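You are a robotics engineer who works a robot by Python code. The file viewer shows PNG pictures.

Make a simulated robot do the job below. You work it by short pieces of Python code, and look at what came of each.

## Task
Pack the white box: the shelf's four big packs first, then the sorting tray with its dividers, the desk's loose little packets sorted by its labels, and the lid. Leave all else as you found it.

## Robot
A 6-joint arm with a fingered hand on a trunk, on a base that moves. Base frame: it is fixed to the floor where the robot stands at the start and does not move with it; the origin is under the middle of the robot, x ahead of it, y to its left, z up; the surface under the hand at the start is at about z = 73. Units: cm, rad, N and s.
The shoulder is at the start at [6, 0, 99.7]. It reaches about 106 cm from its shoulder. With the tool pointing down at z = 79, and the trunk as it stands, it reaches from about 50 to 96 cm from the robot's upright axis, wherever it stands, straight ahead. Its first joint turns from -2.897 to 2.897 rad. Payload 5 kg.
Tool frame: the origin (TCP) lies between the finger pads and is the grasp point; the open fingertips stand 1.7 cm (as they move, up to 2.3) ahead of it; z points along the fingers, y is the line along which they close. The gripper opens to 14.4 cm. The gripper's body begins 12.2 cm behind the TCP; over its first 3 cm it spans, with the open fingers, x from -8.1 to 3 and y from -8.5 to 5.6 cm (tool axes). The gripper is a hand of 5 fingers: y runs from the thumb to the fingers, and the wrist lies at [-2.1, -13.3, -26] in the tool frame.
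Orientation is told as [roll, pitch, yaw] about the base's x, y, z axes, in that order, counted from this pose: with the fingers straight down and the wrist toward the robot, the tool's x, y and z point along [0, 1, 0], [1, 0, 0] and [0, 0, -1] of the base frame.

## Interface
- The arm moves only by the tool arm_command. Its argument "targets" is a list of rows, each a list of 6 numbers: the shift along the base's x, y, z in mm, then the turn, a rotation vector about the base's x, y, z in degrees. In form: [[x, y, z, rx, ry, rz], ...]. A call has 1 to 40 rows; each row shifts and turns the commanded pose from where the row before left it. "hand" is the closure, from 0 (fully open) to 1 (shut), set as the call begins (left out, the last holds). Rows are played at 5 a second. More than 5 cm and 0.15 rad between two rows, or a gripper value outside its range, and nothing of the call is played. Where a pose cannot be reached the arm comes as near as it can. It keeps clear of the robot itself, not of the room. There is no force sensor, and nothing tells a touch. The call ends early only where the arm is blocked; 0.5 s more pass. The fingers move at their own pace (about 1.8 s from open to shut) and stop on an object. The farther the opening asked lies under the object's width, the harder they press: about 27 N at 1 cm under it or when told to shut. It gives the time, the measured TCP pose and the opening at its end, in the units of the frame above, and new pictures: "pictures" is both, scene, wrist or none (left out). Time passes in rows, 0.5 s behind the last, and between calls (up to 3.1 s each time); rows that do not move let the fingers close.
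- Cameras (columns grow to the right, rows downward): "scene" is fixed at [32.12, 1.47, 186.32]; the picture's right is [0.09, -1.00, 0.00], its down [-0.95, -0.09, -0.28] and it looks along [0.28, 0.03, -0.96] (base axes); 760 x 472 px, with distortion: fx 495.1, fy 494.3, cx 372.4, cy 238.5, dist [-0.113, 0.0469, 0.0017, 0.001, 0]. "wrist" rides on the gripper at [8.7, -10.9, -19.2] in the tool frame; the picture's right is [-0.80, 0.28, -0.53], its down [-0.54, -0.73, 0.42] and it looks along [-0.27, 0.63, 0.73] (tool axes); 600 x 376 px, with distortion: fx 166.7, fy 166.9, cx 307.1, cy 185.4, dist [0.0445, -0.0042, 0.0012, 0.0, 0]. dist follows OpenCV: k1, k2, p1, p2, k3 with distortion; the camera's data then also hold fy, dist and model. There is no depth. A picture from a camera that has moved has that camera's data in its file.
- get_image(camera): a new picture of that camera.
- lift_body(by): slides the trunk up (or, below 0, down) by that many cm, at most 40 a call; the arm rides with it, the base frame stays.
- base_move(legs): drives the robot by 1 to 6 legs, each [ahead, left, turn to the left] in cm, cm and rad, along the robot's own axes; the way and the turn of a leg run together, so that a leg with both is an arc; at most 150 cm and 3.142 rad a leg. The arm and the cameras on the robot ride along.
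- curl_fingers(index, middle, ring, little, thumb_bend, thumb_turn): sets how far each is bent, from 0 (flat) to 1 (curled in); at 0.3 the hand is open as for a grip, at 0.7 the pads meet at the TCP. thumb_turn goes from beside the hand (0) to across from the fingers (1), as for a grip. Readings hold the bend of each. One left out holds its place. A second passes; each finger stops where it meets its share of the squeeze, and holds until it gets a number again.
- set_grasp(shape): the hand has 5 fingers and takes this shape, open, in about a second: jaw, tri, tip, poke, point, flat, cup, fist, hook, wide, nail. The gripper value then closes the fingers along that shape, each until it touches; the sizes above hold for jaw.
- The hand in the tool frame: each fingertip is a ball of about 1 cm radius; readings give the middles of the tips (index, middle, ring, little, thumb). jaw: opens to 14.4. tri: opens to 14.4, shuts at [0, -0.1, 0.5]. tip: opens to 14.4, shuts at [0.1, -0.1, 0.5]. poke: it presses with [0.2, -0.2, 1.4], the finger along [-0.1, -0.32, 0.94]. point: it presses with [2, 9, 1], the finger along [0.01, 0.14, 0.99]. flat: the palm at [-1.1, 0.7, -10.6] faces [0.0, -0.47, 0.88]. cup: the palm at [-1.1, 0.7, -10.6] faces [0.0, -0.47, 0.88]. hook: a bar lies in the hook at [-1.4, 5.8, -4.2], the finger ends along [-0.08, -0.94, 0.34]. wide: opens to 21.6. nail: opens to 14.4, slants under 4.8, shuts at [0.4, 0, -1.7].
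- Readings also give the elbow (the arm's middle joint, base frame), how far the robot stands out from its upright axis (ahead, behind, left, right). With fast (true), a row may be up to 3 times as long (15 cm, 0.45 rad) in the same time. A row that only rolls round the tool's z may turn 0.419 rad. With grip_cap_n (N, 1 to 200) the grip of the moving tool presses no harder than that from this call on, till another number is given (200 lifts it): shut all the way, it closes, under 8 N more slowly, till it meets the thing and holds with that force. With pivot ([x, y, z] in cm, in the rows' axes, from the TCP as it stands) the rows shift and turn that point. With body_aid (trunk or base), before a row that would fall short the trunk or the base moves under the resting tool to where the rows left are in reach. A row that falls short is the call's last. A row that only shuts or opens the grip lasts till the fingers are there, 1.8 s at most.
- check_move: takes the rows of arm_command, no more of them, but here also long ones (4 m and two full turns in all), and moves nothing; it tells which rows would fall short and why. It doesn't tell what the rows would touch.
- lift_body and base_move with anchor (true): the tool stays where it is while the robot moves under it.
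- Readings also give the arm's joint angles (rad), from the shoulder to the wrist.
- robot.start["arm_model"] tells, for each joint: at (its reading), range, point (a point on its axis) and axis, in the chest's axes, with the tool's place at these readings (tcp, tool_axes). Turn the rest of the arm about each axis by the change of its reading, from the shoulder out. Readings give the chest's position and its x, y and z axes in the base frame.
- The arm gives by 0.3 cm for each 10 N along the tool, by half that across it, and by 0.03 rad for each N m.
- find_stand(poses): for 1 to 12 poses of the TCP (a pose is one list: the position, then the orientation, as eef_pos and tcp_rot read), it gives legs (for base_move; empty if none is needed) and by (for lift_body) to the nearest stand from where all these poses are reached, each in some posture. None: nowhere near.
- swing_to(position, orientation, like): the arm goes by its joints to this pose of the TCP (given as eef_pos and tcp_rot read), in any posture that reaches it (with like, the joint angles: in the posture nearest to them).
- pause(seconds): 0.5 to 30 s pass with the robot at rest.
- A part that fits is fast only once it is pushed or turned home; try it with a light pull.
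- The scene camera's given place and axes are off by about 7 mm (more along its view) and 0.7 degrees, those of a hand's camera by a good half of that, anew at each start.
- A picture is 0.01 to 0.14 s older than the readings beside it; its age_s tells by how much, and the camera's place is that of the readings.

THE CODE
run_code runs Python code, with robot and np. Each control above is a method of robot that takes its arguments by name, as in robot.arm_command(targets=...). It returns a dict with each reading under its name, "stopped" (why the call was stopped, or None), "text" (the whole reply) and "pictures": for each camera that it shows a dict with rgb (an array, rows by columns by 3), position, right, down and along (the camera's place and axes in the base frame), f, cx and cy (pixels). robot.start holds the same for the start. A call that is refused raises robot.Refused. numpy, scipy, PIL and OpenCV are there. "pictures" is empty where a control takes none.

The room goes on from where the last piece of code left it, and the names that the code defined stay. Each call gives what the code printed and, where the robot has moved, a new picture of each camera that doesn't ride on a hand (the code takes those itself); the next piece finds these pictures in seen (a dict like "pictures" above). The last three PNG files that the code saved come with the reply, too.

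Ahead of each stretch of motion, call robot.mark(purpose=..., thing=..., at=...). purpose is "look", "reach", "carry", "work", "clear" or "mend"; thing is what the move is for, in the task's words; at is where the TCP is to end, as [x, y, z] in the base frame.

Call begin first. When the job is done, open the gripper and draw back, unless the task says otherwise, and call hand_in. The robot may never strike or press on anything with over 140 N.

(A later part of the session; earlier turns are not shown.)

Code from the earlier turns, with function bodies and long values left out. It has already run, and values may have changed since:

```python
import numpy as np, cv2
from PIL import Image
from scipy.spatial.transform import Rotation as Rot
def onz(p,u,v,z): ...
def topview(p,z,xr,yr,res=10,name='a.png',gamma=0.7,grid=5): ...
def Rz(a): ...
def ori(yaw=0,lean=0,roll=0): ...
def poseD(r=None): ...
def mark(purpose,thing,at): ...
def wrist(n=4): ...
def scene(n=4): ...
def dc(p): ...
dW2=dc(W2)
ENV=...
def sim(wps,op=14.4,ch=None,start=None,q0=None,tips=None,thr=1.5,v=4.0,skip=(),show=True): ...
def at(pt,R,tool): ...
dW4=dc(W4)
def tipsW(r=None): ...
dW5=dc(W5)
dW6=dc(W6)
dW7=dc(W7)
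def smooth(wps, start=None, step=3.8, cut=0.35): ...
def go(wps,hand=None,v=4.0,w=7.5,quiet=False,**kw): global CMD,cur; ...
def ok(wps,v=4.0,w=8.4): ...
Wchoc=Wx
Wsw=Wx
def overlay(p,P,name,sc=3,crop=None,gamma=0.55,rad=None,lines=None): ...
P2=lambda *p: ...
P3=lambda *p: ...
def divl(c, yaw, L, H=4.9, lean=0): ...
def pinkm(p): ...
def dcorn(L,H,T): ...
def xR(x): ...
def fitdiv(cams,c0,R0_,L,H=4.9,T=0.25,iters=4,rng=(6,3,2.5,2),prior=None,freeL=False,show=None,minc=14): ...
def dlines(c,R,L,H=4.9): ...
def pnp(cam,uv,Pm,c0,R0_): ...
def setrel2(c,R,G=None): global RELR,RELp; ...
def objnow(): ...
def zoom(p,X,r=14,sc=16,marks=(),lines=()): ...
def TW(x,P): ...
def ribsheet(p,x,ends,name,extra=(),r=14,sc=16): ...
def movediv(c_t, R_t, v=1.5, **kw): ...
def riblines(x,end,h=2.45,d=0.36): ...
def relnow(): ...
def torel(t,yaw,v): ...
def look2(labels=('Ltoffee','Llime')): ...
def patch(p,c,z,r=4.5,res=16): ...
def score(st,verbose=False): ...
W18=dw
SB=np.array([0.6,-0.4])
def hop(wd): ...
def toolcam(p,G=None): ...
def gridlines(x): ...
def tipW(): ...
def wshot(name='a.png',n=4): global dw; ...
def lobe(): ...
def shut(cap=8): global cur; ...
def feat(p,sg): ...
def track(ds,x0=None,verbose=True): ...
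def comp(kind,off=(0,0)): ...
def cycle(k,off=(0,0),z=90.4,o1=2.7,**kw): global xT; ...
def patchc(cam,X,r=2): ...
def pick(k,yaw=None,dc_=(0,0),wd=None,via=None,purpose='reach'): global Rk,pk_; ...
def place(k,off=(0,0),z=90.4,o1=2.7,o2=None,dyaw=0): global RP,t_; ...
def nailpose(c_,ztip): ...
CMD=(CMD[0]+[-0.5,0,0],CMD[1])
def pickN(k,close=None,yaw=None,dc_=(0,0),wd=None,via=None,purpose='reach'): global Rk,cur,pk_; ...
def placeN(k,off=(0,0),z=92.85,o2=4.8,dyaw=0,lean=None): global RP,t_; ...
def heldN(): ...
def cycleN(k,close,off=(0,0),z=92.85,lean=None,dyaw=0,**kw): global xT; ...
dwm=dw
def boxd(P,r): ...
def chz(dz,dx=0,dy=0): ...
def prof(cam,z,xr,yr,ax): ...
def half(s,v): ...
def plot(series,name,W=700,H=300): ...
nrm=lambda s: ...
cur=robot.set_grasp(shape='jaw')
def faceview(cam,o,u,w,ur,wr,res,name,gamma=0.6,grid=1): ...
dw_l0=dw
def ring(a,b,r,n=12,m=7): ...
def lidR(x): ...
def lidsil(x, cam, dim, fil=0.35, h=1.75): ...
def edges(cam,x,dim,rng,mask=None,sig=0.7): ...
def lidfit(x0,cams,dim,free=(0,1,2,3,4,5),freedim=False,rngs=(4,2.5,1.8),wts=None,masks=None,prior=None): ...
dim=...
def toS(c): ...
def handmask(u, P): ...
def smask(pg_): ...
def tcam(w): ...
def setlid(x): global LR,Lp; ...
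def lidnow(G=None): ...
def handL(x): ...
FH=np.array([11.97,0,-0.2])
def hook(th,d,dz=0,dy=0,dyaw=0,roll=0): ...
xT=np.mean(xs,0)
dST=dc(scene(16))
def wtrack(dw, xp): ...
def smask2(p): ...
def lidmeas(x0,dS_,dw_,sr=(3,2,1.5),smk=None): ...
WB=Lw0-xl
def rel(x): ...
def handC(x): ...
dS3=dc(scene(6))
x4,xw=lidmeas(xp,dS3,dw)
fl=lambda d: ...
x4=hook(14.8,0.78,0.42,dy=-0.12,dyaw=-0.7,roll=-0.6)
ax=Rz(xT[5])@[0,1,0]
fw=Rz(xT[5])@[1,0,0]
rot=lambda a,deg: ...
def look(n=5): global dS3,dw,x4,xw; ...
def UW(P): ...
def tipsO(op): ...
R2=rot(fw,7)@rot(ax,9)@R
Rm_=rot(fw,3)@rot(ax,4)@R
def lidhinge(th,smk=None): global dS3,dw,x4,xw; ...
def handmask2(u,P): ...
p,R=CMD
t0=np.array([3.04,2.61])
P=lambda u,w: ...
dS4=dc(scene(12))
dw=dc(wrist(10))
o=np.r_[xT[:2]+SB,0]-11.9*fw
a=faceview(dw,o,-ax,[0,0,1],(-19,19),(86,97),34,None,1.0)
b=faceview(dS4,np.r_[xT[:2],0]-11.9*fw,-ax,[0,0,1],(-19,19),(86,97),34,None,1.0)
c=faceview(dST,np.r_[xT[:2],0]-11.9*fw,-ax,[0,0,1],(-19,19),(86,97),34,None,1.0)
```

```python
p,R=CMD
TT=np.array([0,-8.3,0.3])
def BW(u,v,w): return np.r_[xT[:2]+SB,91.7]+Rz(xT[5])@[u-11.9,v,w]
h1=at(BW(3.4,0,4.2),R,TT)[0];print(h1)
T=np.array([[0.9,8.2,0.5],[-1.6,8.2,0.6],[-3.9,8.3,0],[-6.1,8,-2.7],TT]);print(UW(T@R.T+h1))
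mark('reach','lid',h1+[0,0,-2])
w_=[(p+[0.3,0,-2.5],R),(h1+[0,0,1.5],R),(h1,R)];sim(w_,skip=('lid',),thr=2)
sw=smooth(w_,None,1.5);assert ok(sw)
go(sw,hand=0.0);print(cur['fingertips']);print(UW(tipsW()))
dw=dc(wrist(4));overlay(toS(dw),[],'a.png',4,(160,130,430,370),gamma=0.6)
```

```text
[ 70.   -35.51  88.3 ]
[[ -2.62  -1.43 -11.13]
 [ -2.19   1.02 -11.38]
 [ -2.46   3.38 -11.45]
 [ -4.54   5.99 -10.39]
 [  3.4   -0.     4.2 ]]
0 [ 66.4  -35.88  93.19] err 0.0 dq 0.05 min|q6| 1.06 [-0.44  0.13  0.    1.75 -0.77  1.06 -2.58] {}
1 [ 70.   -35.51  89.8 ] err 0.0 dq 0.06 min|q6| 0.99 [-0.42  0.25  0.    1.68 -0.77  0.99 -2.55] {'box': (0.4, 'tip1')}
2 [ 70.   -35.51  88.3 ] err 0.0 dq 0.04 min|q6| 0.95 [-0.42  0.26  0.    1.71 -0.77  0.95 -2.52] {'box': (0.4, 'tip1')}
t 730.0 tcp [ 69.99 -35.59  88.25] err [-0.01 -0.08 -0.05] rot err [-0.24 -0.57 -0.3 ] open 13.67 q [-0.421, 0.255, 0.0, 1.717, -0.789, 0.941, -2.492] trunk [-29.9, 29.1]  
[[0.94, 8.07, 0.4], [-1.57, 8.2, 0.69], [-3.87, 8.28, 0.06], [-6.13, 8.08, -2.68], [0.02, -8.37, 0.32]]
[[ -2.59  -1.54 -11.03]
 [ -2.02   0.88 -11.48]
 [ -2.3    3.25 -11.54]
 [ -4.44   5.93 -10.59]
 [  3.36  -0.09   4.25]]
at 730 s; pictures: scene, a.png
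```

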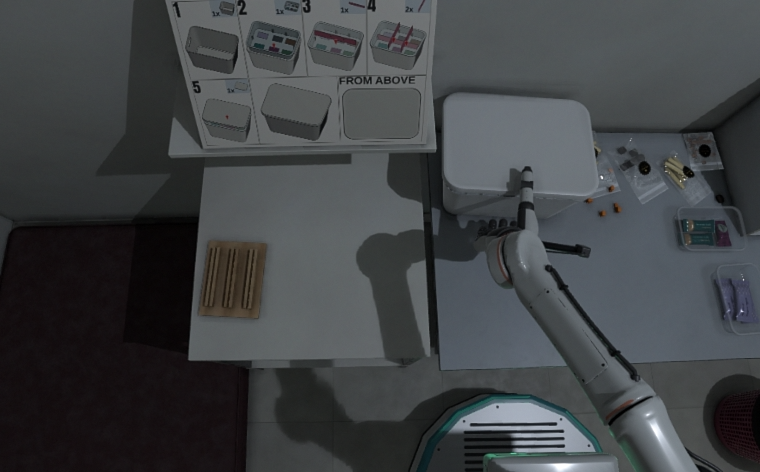

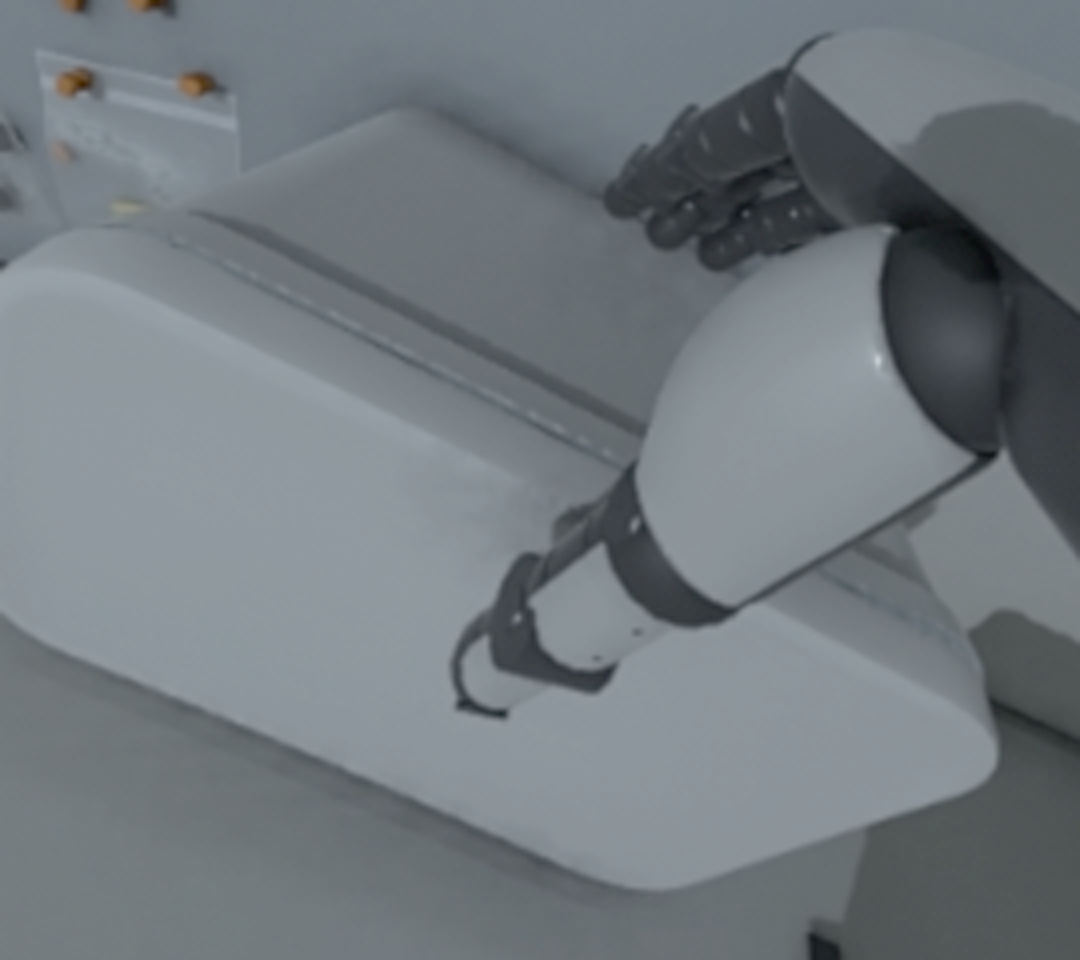

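```python
dw_b=dw
h2=h1+[0,0,-2.15]
mark('work','lid',h2-1.0*fw)
go([(h1+[0,0,-1.3],R,0.7),(h2,R,0.45)]);print(cur['fingertips'][4],UW(tipsW())[4])
go([(h2-1.0*fw,R,0.25)]);print(cur['fingertips'][4],UW(tipsW())[4])
def lidlook():
    global dS4,dw
    dS4=dc(scene(8));dw=dc(wrist(8))
    overlay(toS(dw),[],'a.png',4,(160,130,430,370),gamma=0.6)
    L=lidsil(hook(0,0.07,0,dyaw=0.6),dS4,dim)[0]
    overlay(dS4,list(L),'b.png',6,(430,70,620,225),gamma=0.6)
    a=faceview(dw,np.r_[xT[:2]+SB,0]-11.9*fw,-ax,[0,0,1],(-19,19),(86,97),34,None,1.0)
    b=faceview(dw_b,np.r_[xT[:2]+SB,0]-11.9*fw,-ax,[0,0,1],(-19,19),(86,97),34,None,1.0)
    Image.fromarray(np.vstack([a,b])).save('c.png')
lidlook()
```

```text
t 731.3 tcp [ 69.92 -35.58  86.22] err [-0.08 -0.07  0.07] rot err [-0.1  -0.68 -0.21] open 13.65 q [-0.421, 0.271, 0.0, 1.747, -0.796, 0.892, -2.445] trunk [-29.9, 29.1]  
[-0.06, -8.75, 0.15] [3.27 0.01 2.63]
t 732.6 tcp [ 69.01 -35.64  86.08] err [ 0.01 -0.21 -0.07] rot err [-0.12 -0.51 -0.09] open 13.64 q [-0.429, 0.251, 0.0, 1.775, -0.801, 0.89, -2.431] trunk [-29.9, 29.1]  
[0.0, -8.25, 0.28] [ 2.32 -0.2   1.97]
at 733 s; pictures: scene, a.png, b.png, c.png
```

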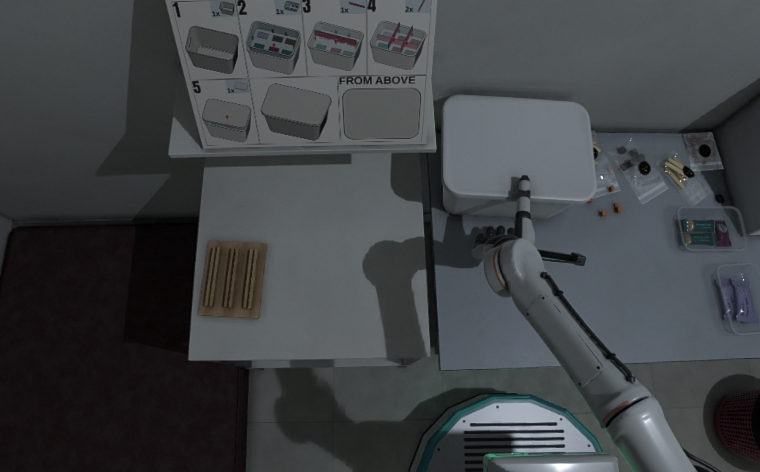

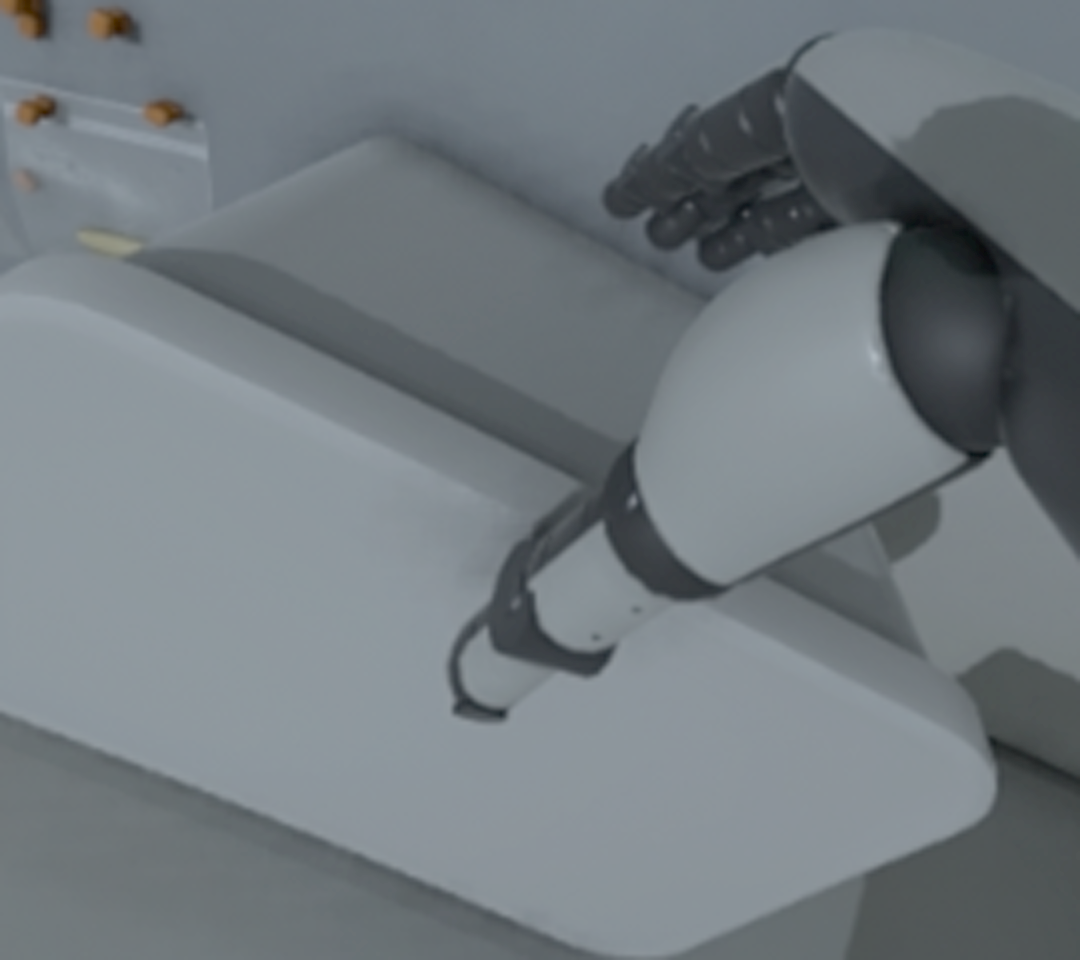

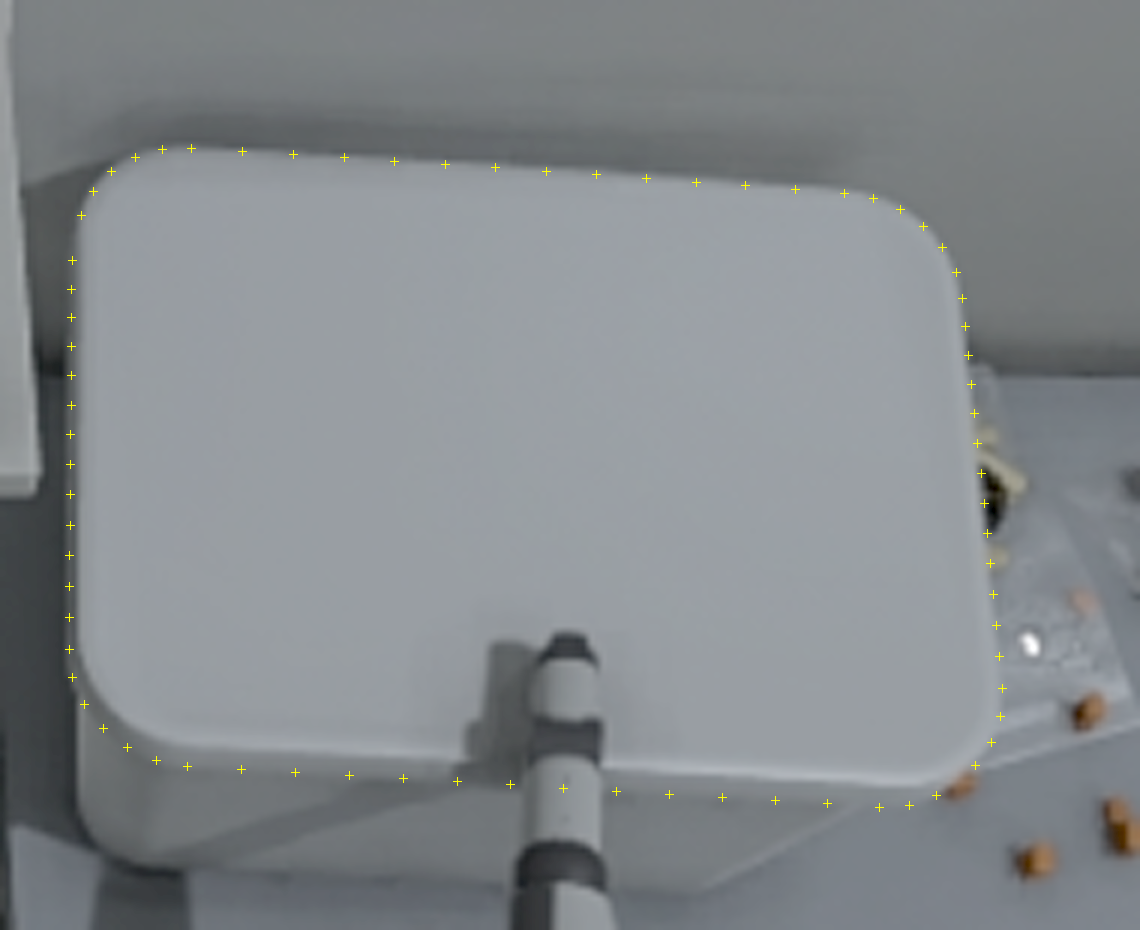

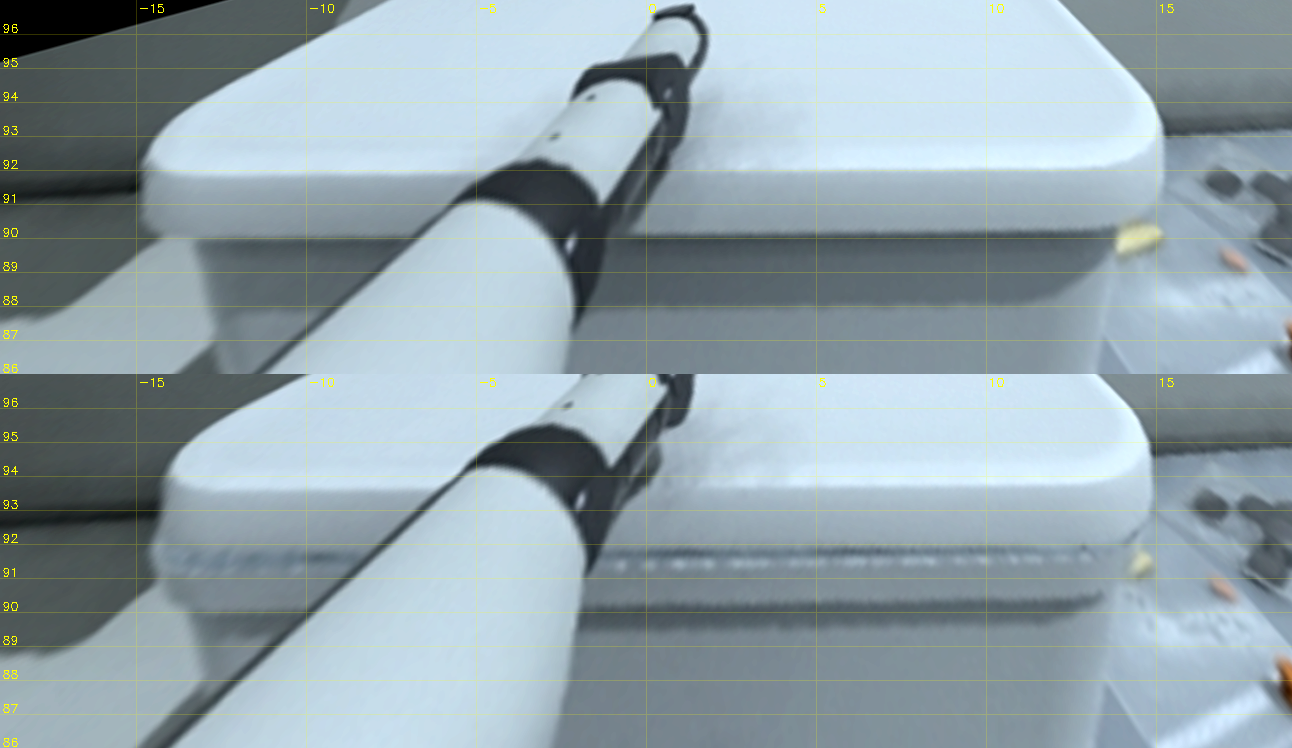

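```python
ENV.pop('lid',None);ENV['box']=(69.3,95,-53.6,-19,73,92.0)
dS_pre=dS4;dw_pre=dw
xpre,_=lidfit(hook(0,0.07,0,dyaw=0.6),[dS4],dim,free=(0,1,5),masks=[smask2(poseD(cur)[0]+[5,0,0])],rngs=(2.5,1.8));print(fl(rel(xpre)))
p,R=CMD;RPs=ori(35,3)
pc=at(BW(11.9,0,0.2+1.0),RPs,[-0.2,0,0.52])[0];print(pc)
sl=lambda A,B_,t:Rot.from_rotvec(t*Rot.from_matrix(B_@A.T).as_rotvec()).as_matrix()@A
w_=[(p+[-2.5,0,7],R),(np.array([66,-36,101]),sl(R,RPs,0.2)),(np.array([73,-36.2,102]),sl(R,RPs,0.65)),(pc+[0,0,5],RPs),(pc+[0,0,1.2],RPs)]
sim(w_,op=14.4,thr=3);sim(w_,op=0.3,thr=3)
sw=smooth(w_,None,3.6);print(len(sw),ok(sw+[(pc+[0,0,-1.7],RPs)]))
```

```text
lid [ 81.28 -35.98  91.9    0.     0.    -3.92] [12.15 16.66  4.23] n [67] med 0.13
{'d': 0.15, 'dy': 0.1, 'dz': 0.0, 'roll': 0.0, 'th': 0.0, 'dyaw': 0.87}
[ 81.67 -36.14  93.42]
0 [ 66.5  -35.43  93.15] err 0.0 dq 0.09 min|q6| 0.98 [-0.45  0.14  0.    1.74 -0.78  1.06 -2.58] {'box': (2.7, 'tip1')}
1 [ 66. -36. 101.] err 0.0 dq 0.09 min|q6| 1.15 [-0.39  0.2   0.    1.39 -0.66  1.42 -2.47] {}
2 [ 73.  -36.2 102. ] err 0.0 dq 0.09 min|q6| 1.46 [-0.18  0.59  0.    0.73 -0.34  1.69 -1.81] {'box': (2.7, 'tip1')}
3 [ 81.67 -36.14  98.42] err 0.0 dq 0.12 min|q6| 1.45 [-0.04  0.81  0.    0.52 -0.02  1.45 -1.04] {}
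4 [ 81.67 -36.14  94.62] err 0.0 dq 0.21 min|q6| 1.29 [-0.04  0.74  0.    0.73  0.06  1.29 -1.04] {'box': (0.9, 'ttip')}
0 [ 66.5  -35.43  93.15] err 0.0 dq 0.09 min|q6| 0.98 [-0.45  0.14  0.    1.74 -0.78  1.06 -2.58] {'box': (-0.2, 'ttip')}
1 [ 66. -36. 101.] err 0.0 dq 0.09 min|q6| 1.15 [-0.39  0.2   0.    1.39 -0.66  1.42 -2.47] {'box': (1.9, 'tip2')}
2 [ 73.  -36.2 102. ] err 0.0 dq 0.09 min|q6| 1.46 [-0.18  0.59  0.    0.73 -0.34  1.69 -1.81] {}
3 [ 81.67 -36.14  98.42] err 0.0 dq 0.12 min|q6| 1.45 [-0.04  0.81  0.    0.52 -0.02  1.45 -1.04] {}
4 [ 81.67 -36.14  94.62] err 0.0 dq 0.21 min|q6| 1.29 [-0.04  0.74  0.    0.73  0.06  1.29 -1.04] {'box': (1.1, 'tip1')}
23 True
at 736 s; pictures: scene
```

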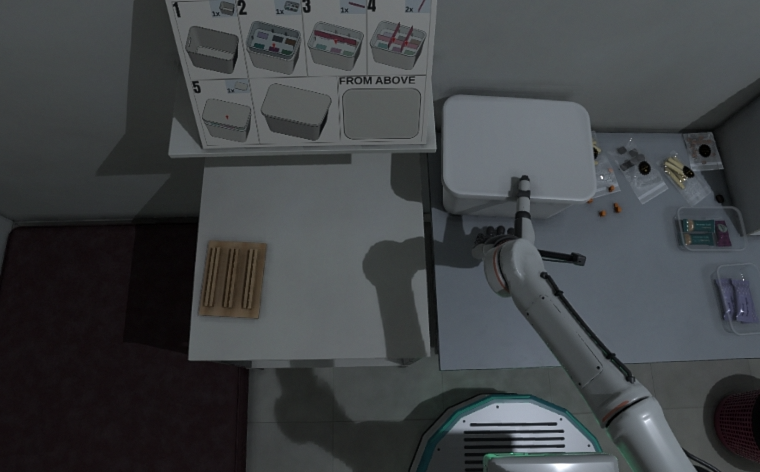

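```python
mark('reach','lid',pc)
go(sw,w=8.4,hand=0.95);print(cur['fingertips'],UW(tipsW())[:,2])
e=poseD(cur)[0]-CMD[0];dw_h=dc(wrist(6));dS_h=dc(scene(8));Gh=poseD(cur)
mark('work','lid',pc)
go([(pc,RPs,0.6),(pc+[0,0,-1.4],RPs,0.35),(None,None),(None,None)]);print(cur['fingertips'],UW(tipsW())[:,2]);print('give',(poseD(cur)[0]-CMD[0]-e).round(2))
dw_p=dc(wrist(6));dS_p=dc(scene(8))
overlay(dw_p,[],'a.png',3,(100,60,500,376),gamma=0.6)
d=(dS_p['rgb'].astype(float)-dS_h['rgb'].astype(float))
Image.fromarray(np.clip(128+6*d,0,255).astype(np.uint8)[70:225,430:620]).resize((1140,930),Image.LANCZOS).save('b.png')
```

```text
t 741.1 tcp [ 81.66 -36.33  94.58] err [-0.01 -0.18 -0.04] rot err [0.21 0.59 0.18] open 0.5 q [-0.037, 0.747, 0.0, 0.723, 0.056, 1.314, -1.049] trunk [-29.9, 29.1]  
[[0.79, 1.23, 0.6], [-1.53, 1.27, 0.55], [-3.92, 1.52, 0.0], [-6.05, 1.76, -1.76], [-0.03, -1.56, 0.54]] [2.34 2.38 2.91 4.66 2.27]
t 743.1 tcp [ 81.38 -36.42  93.54] err [-0.29 -0.27  1.52] rot err [-0.07  0.4   0.16] open 0.62 q [-0.04, 0.733, 0.0, 0.777, 0.075, 1.267, -1.051] trunk [-29.9, 29.1]  
[[0.79, 1.23, 0.6], [-1.53, 1.27, 0.55], [-3.92, 1.52, 0.0], [-6.05, 1.76, -1.76], [-0.08, -1.31, 0.39]] [1.3  1.34 1.9  3.66 1.39]
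give [-0.28 -0.09  1.56]
at 743 s; pictures: scene, a.png, b.png
```

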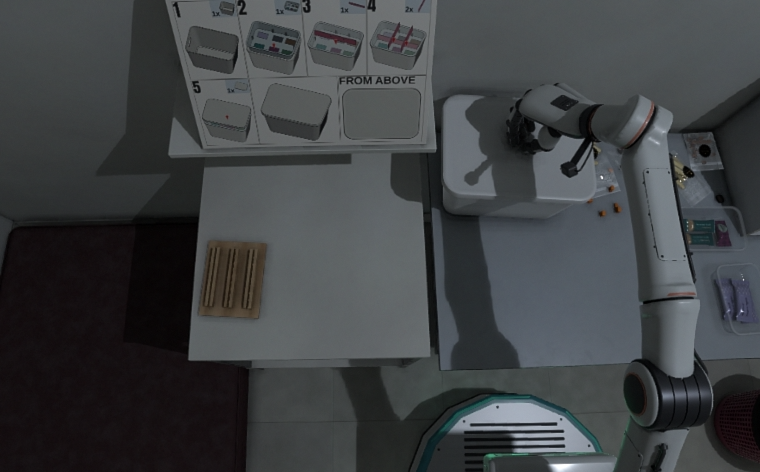

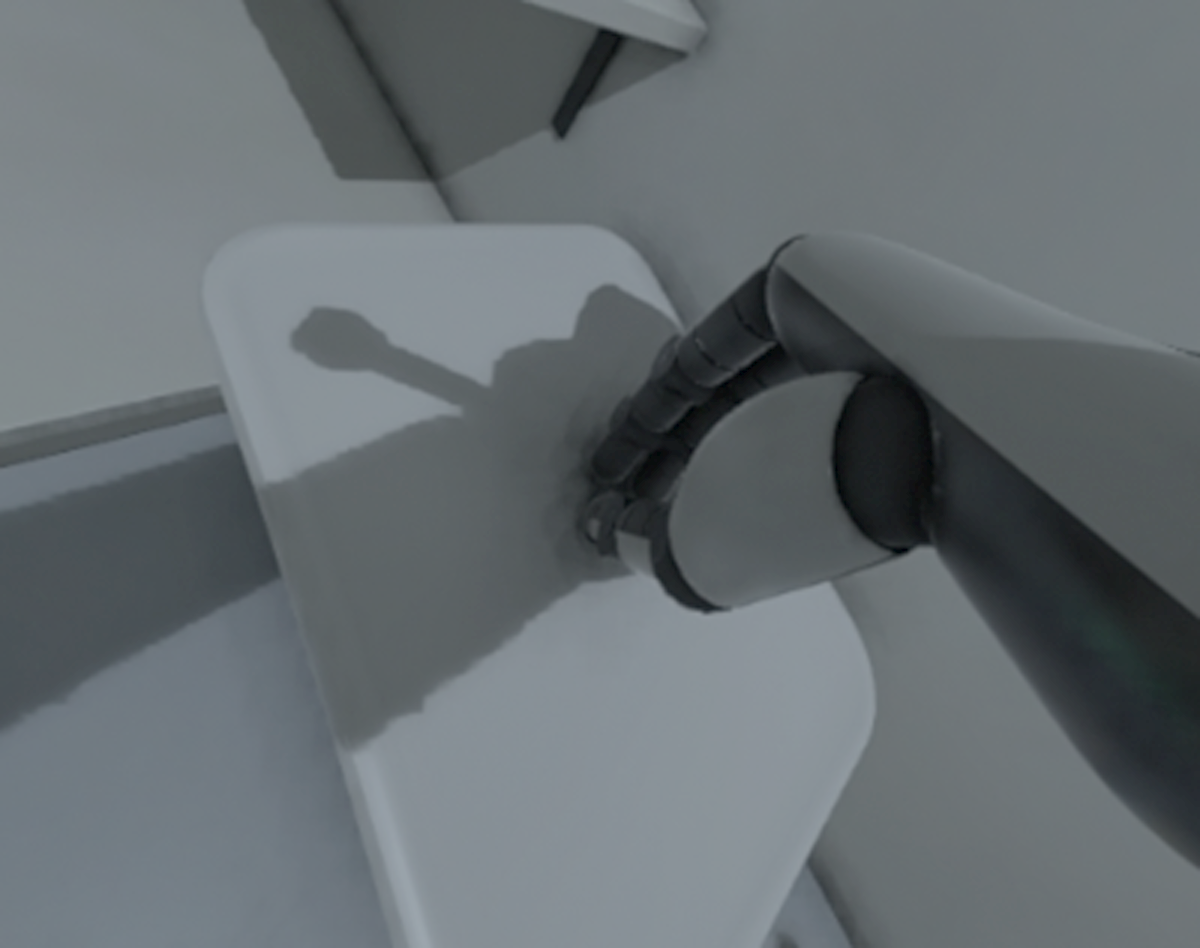

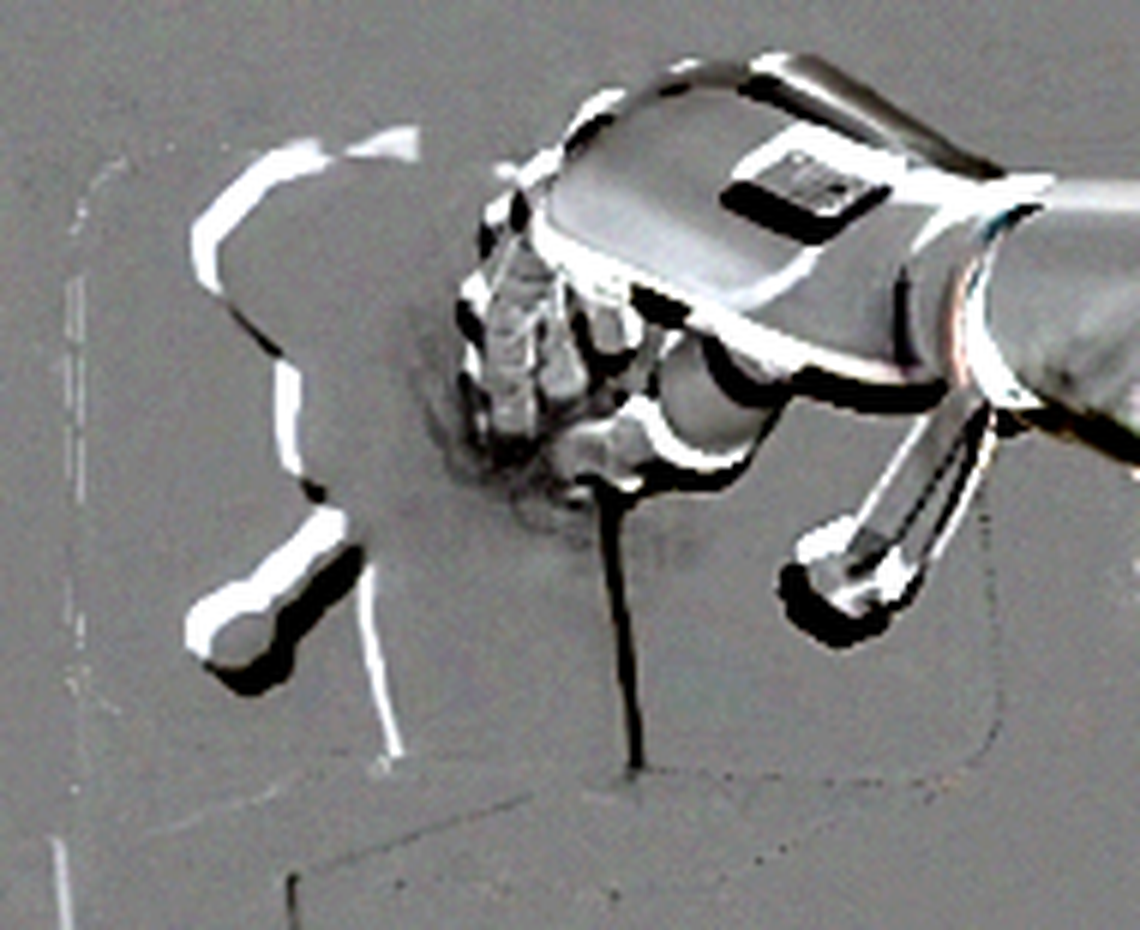

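```python
pe=np.array([52,-42,103.])
mark('clear','lid',pe)
sw=[(pc+[0,0,1.5],RPs,1.5)]+smooth([(pc+[-3,0,7],RPs),(np.array([66,-39,102]),ori(18,3)),(pe,ori(5,3))],(pc+[0,0,1.5],RPs),3.6)
assert ok(sw)
go(sw[:3],w=8.4,quiet=True)
go(sw[3:],w=8.4,hand=0.0)
SF=scene(12);dSF=dc(SF);dwF=dc(wrist(10))
Image.fromarray((255*(SF['rgb']/255.)**0.65).astype(np.uint8)).resize((1520,944),Image.LANCZOS).save('a.png')
s0=robot.start['pictures']['scene']['rgb']
Image.fromarray((255*(s0/255.)**0.65).astype(np.uint8)).resize((1520,944),Image.LANCZOS).save('b.png')
overlay(dwF,[],'c.png',3,(100,40,520,376),gamma=0.6)
```

```text
t 746.4 tcp [ 52.02 -42.07 102.93] err [ 0.02 -0.07 -0.07] rot err [-0.04 -0.21  0.07] open 13.39 q [-0.08, -0.311, 0.0, 1.866, -0.243, 1.037, -0.326] trunk [-29.9, 29.1]
at 747 s; pictures: scene, a.png, b.png, c.png
```

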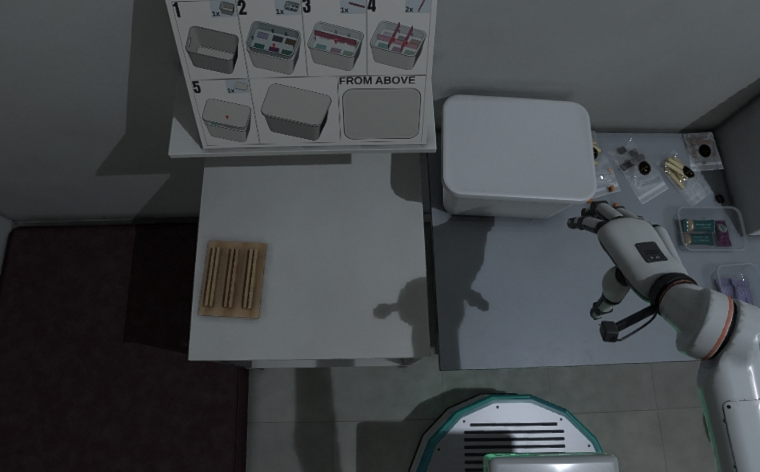

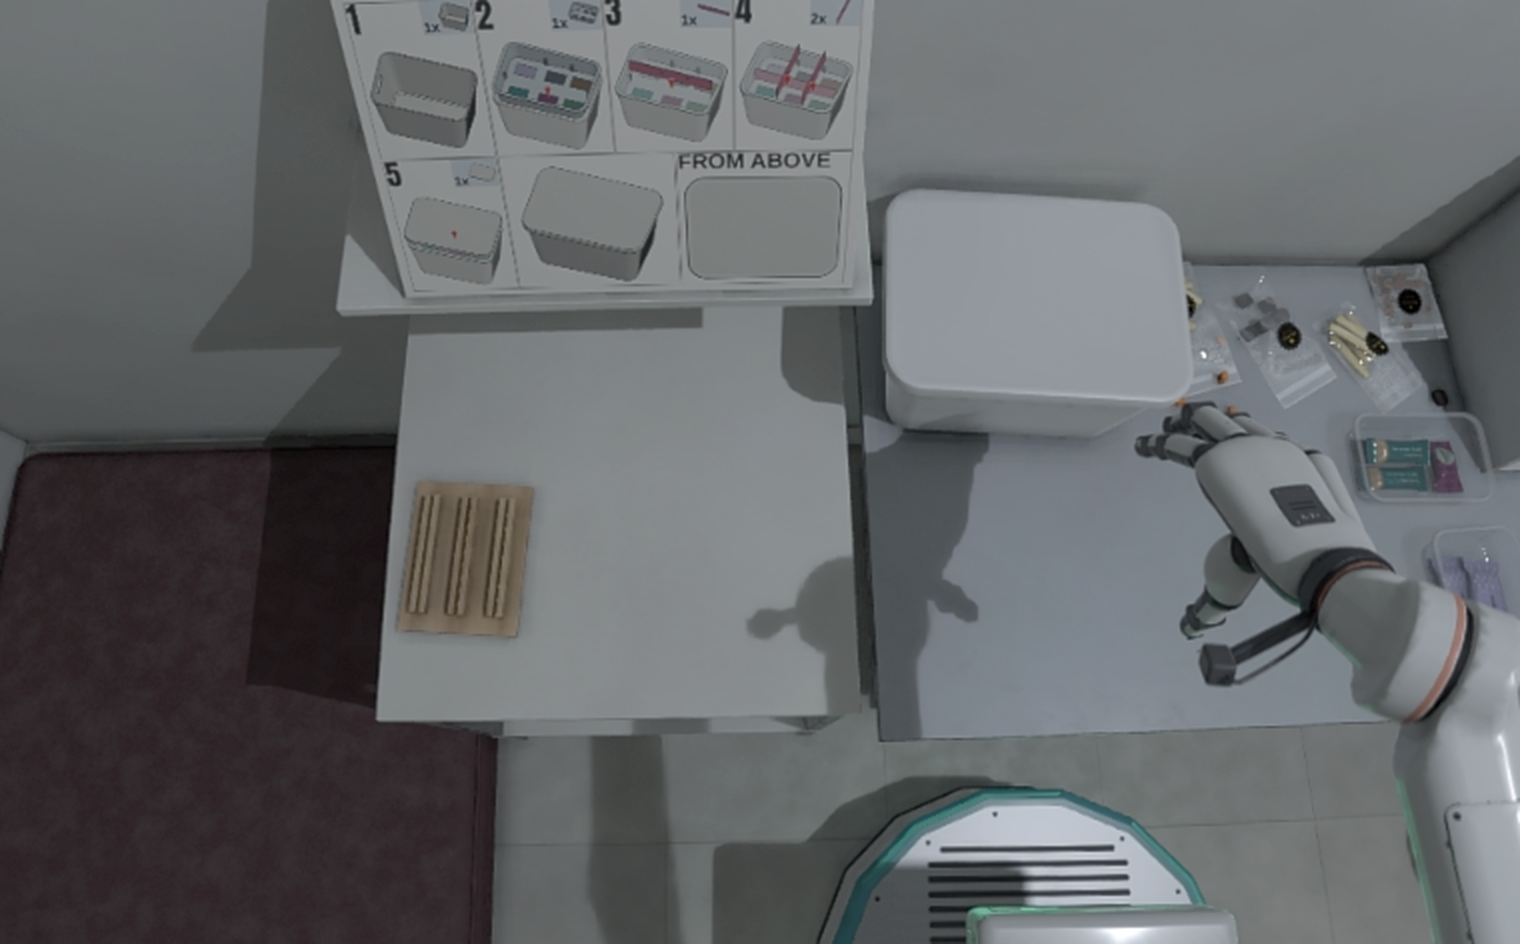

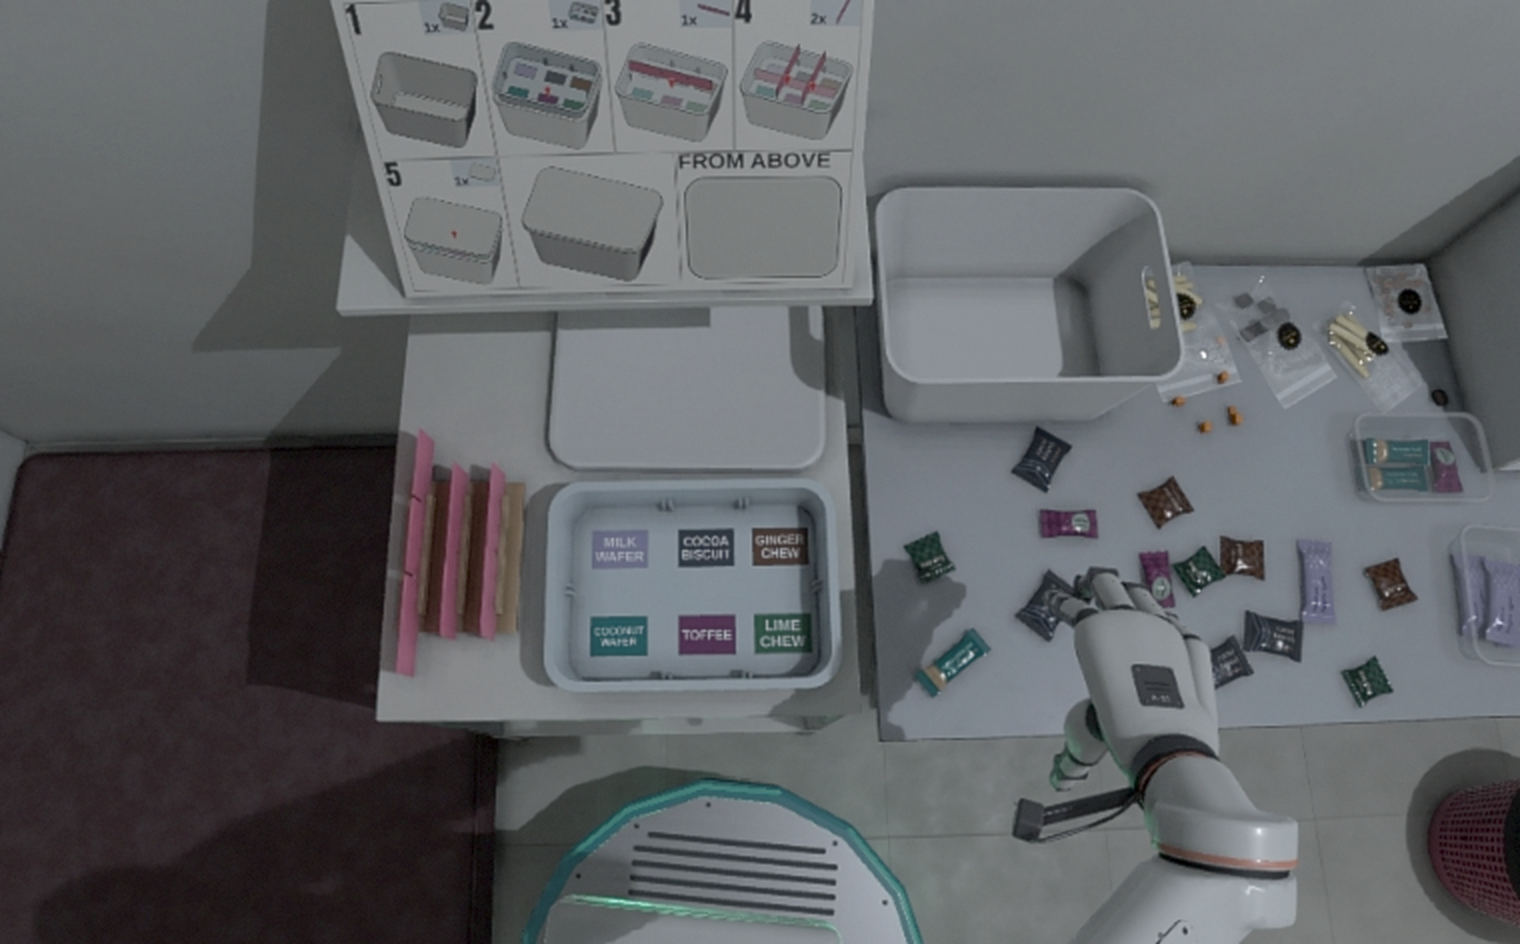

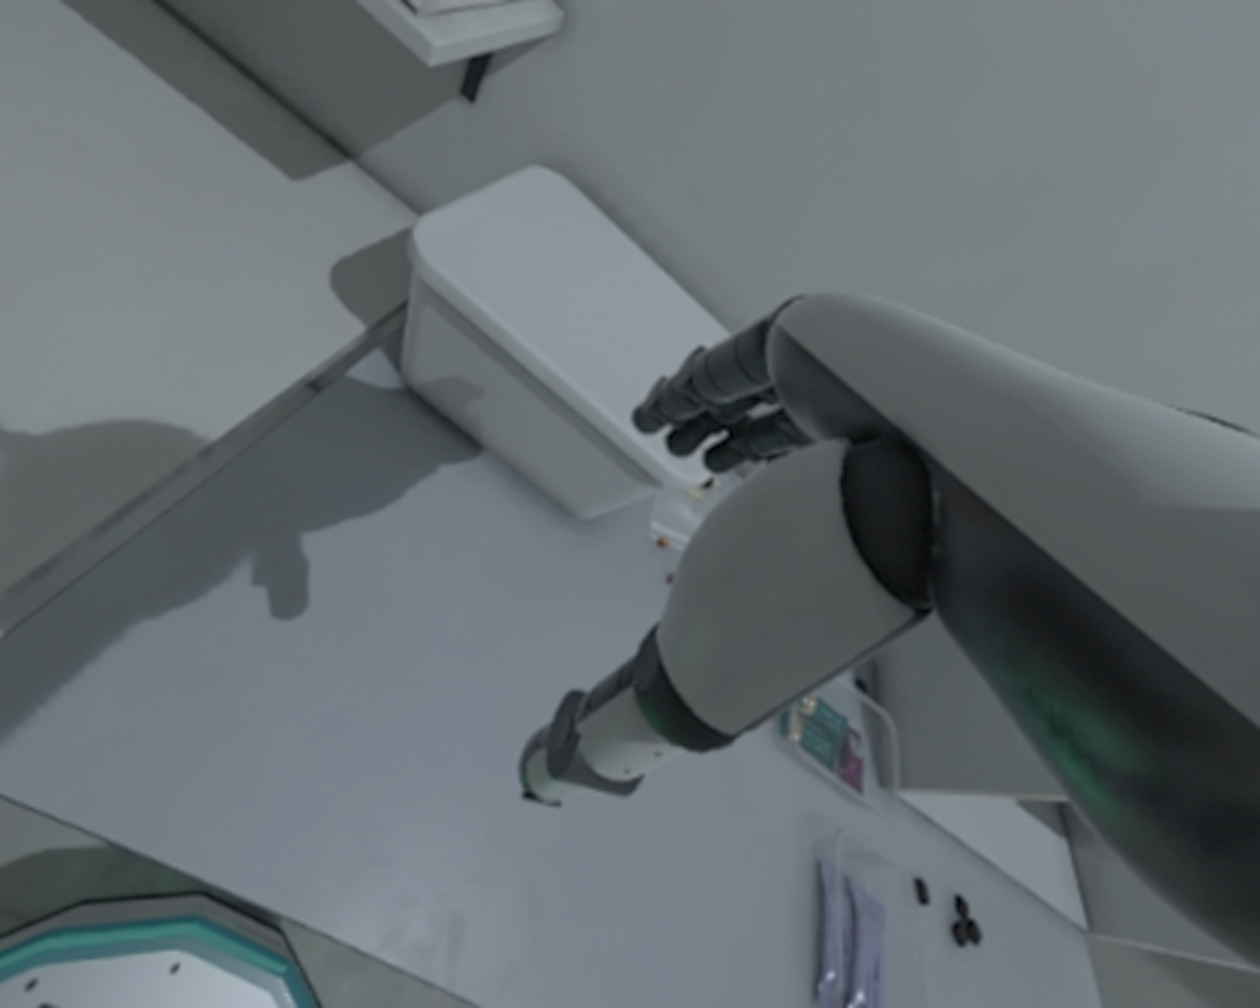

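```python
xF,_=lidfit(xpre,[dSF],dim,free=(0,1,5),rngs=(2.5,1.8));print(fl(rel(xF)))
dwF=dc(wrist(16))
overlay(dwF,[],'a.png',2.5,None,gamma=0.55)
def orange(cam):
    im=cam['rgb'].astype(float);m=((im[...,0]>1.45*im[...,2]+6)&(im[...,0]>1.15*im[...,1])&(im[...,1]>1.05*im[...,2])&(im[...,0]>25)).astype(np.uint8)
    n,l,st,c=cv2.connectedComponentsWithStats(m);return [(c[i].round(),int(st[i,4])) for i in range(1,n) if st[i,4]<80]
for nm_,cam in (('now',dwF),('scene',dSF),('W2',dW2),('pre',dw_pre),('ginger',dw_l0)):
    print(nm_,[(np.round(onz(cam,*u,73.5)[:2],0).tolist(),a) for u,a in orange(cam)][:25])
a=topview(dW2,73.5,(30,72),(-142,-85),res=12,name=None,gamma=0.5,grid=10)
b=topview(dwF,73.5,(30,72),(-142,-85),res=12,name=None,gamma=0.5,grid=10)
Image.fromarray(np.hstack([a,b])).save('b.png')
```

```text
lid [ 81.35 -35.98  91.9    0.     0.    -3.65] [12.15 16.66  4.23] n [75] med 0.21
{'d': 0.22, 'dy': 0.16, 'dz': 0.0, 'roll': 0.0, 'th': 0.0, 'dyaw': 1.13}
now [([76.0, -59.0], 3)]
scene [([79.0, -65.0], 17), ([75.0, -59.0], 13), ([74.0, -66.0], 12), ([65.0, 26.0], 6), ([65.0, 22.0], 1), ([65.0, 22.0], 1), ([64.0, 28.0], 1), ([64.0, 26.0], 1), ([64.0, 22.0], 1), ([63.0, 28.0], 4), ([63.0, 22.0], 1), ([62.0, 28.0], 1), ([60.0, 23.0], 21), ([59.0, 23.0], 1), ([59.0, 23.0], 2), ([59.0, 23.0], 2), ([57.0, 23.0], 1), ([54.0, 24.0], 52), ([46.0, -90.0], 41), ([49.0, 24.0], 14), ([49.0, 30.0], 3), ([50.0, 30.0], 1), ([50.0, 29.0], 2), ([39.0, -85.0], 67)]
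W2 [([48.0, -107.0], 47)]
pre [([73.0, -63.0], 49), ([80.0, -66.0], 38), ([76.0, -60.0], 36)]
ginger [([78.0, -72.0], 37), ([78.0, -68.0], 34), ([85.0, -72.0], 21), ([81.0, -64.0], 25), ([54.0, 27.0], 4), ([57.0, 31.0], 2), ([69.0, 35.0], 1), ([68.0, 35.0], 1), ([54.0, 32.0], 1), ([54.0, 33.0], 1), ([70.0, 40.0], 3), ([54.0, 33.0], 1), ([68.0, 41.0], 1), ([57.0, 36.0], 4), ([66.0, 41.0], 3), ([64.0, 41.0], 1), ([56.0, 37.0], 2), ([55.0, 38.0], 7), ([59.0, 39.0], 1), ([58.0, 40.0], 1)]
at 750 s; pictures: a.png, b.png
```

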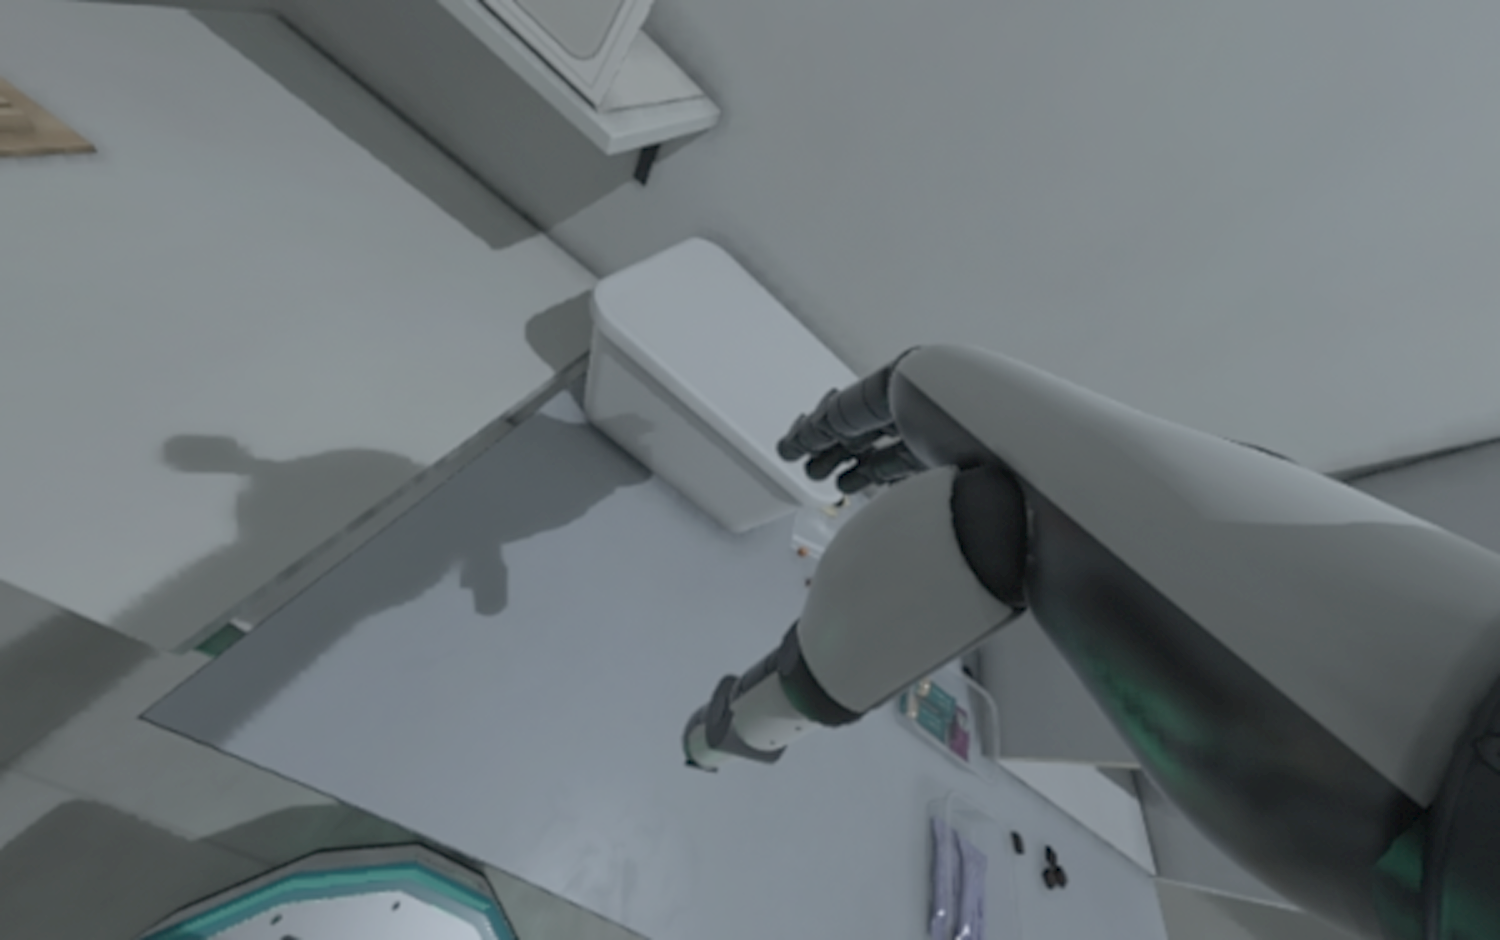

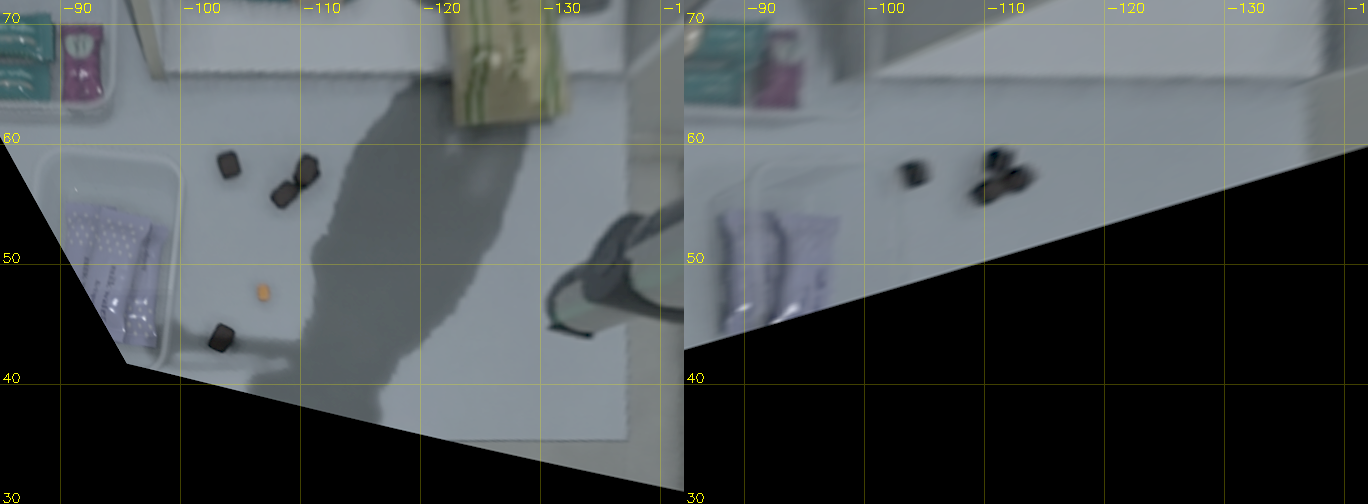

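```python
def asD(n,v): return v if n.startswith('d') else dc(v)
for n in ['Wchoc','Wsw','Wmid','W18','dwm','dW6','dW7','dW5','dW4']:
    v=globals()[n];c=asD(n,v);print(n,[(np.round(onz(c,*u,73.5)[:2],0).tolist(),u.tolist(),a) for u,a in orange(c) if a>=3][:12])
g=lambda v:(255*(v['rgb']/255.)**0.55).astype(np.uint8)
Image.fromarray(np.vstack([np.hstack([g(Wchoc),g(Wsw)]),np.hstack([g(W18),g(dwm)])])).resize((1680,1053),Image.LANCZOS).save('a.png')
Image.fromarray(np.vstack([np.hstack([g(dW4),g(dW5)]),np.hstack([g(dW6),g(dW7)])])).resize((1680,1053),Image.LANCZOS).save('b.png')
```

```text
Wchoc []
Wsw [([74.0, -64.0], [87.0, 126.0], 51), ([80.0, -63.0], [106.0, 125.0], 27)]
Wmid [([75.0, -58.0], [220.0, 178.0], 12), ([79.0, -65.0], [244.0, 182.0], 4), ([72.0, -61.0], [222.0, 190.0], 12), ([74.0, -66.0], [237.0, 194.0], 13), ([62.0, -55.0], [171.0, 202.0], 9), ([61.0, -55.0], [168.0, 205.0], 5), ([48.0, -107.0], [319.0, 353.0], 16)]
W18 [([55.0, -61.0], [293.0, 229.0], 4), ([54.0, -60.0], [288.0, 230.0], 3), ([45.0, -71.0], [296.0, 312.0], 6)]
dwm [([-436.0, -516.0], [499.0, 142.0], 6), ([-510.0, -532.0], [510.0, 153.0], 7), ([52.0, -83.0], [299.0, 186.0], 5)]
dW6 [([75.0, -58.0], [32.0, 120.0], 77), ([79.0, -64.0], [90.0, 134.0], 54), ([50.0, -85.0], [1.0, 336.0], 10)]
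dW7 [([75.0, -58.0], [36.0, 138.0], 64), ([79.0, -64.0], [90.0, 149.0], 46)]
dW5 [([76.0, -58.0], [43.0, 109.0], 77), ([79.0, -64.0], [99.0, 125.0], 51), ([53.0, -80.0], [1.0, 267.0], 13), ([54.0, -81.0], [17.0, 269.0], 25), ([54.0, -83.0], [34.0, 273.0], 36), ([53.0, -82.0], [19.0, 274.0], 7), ([52.0, -81.0], [3.0, 278.0], 15)]
dW4 []
at 750 s; pictures: a.png, b.png
```

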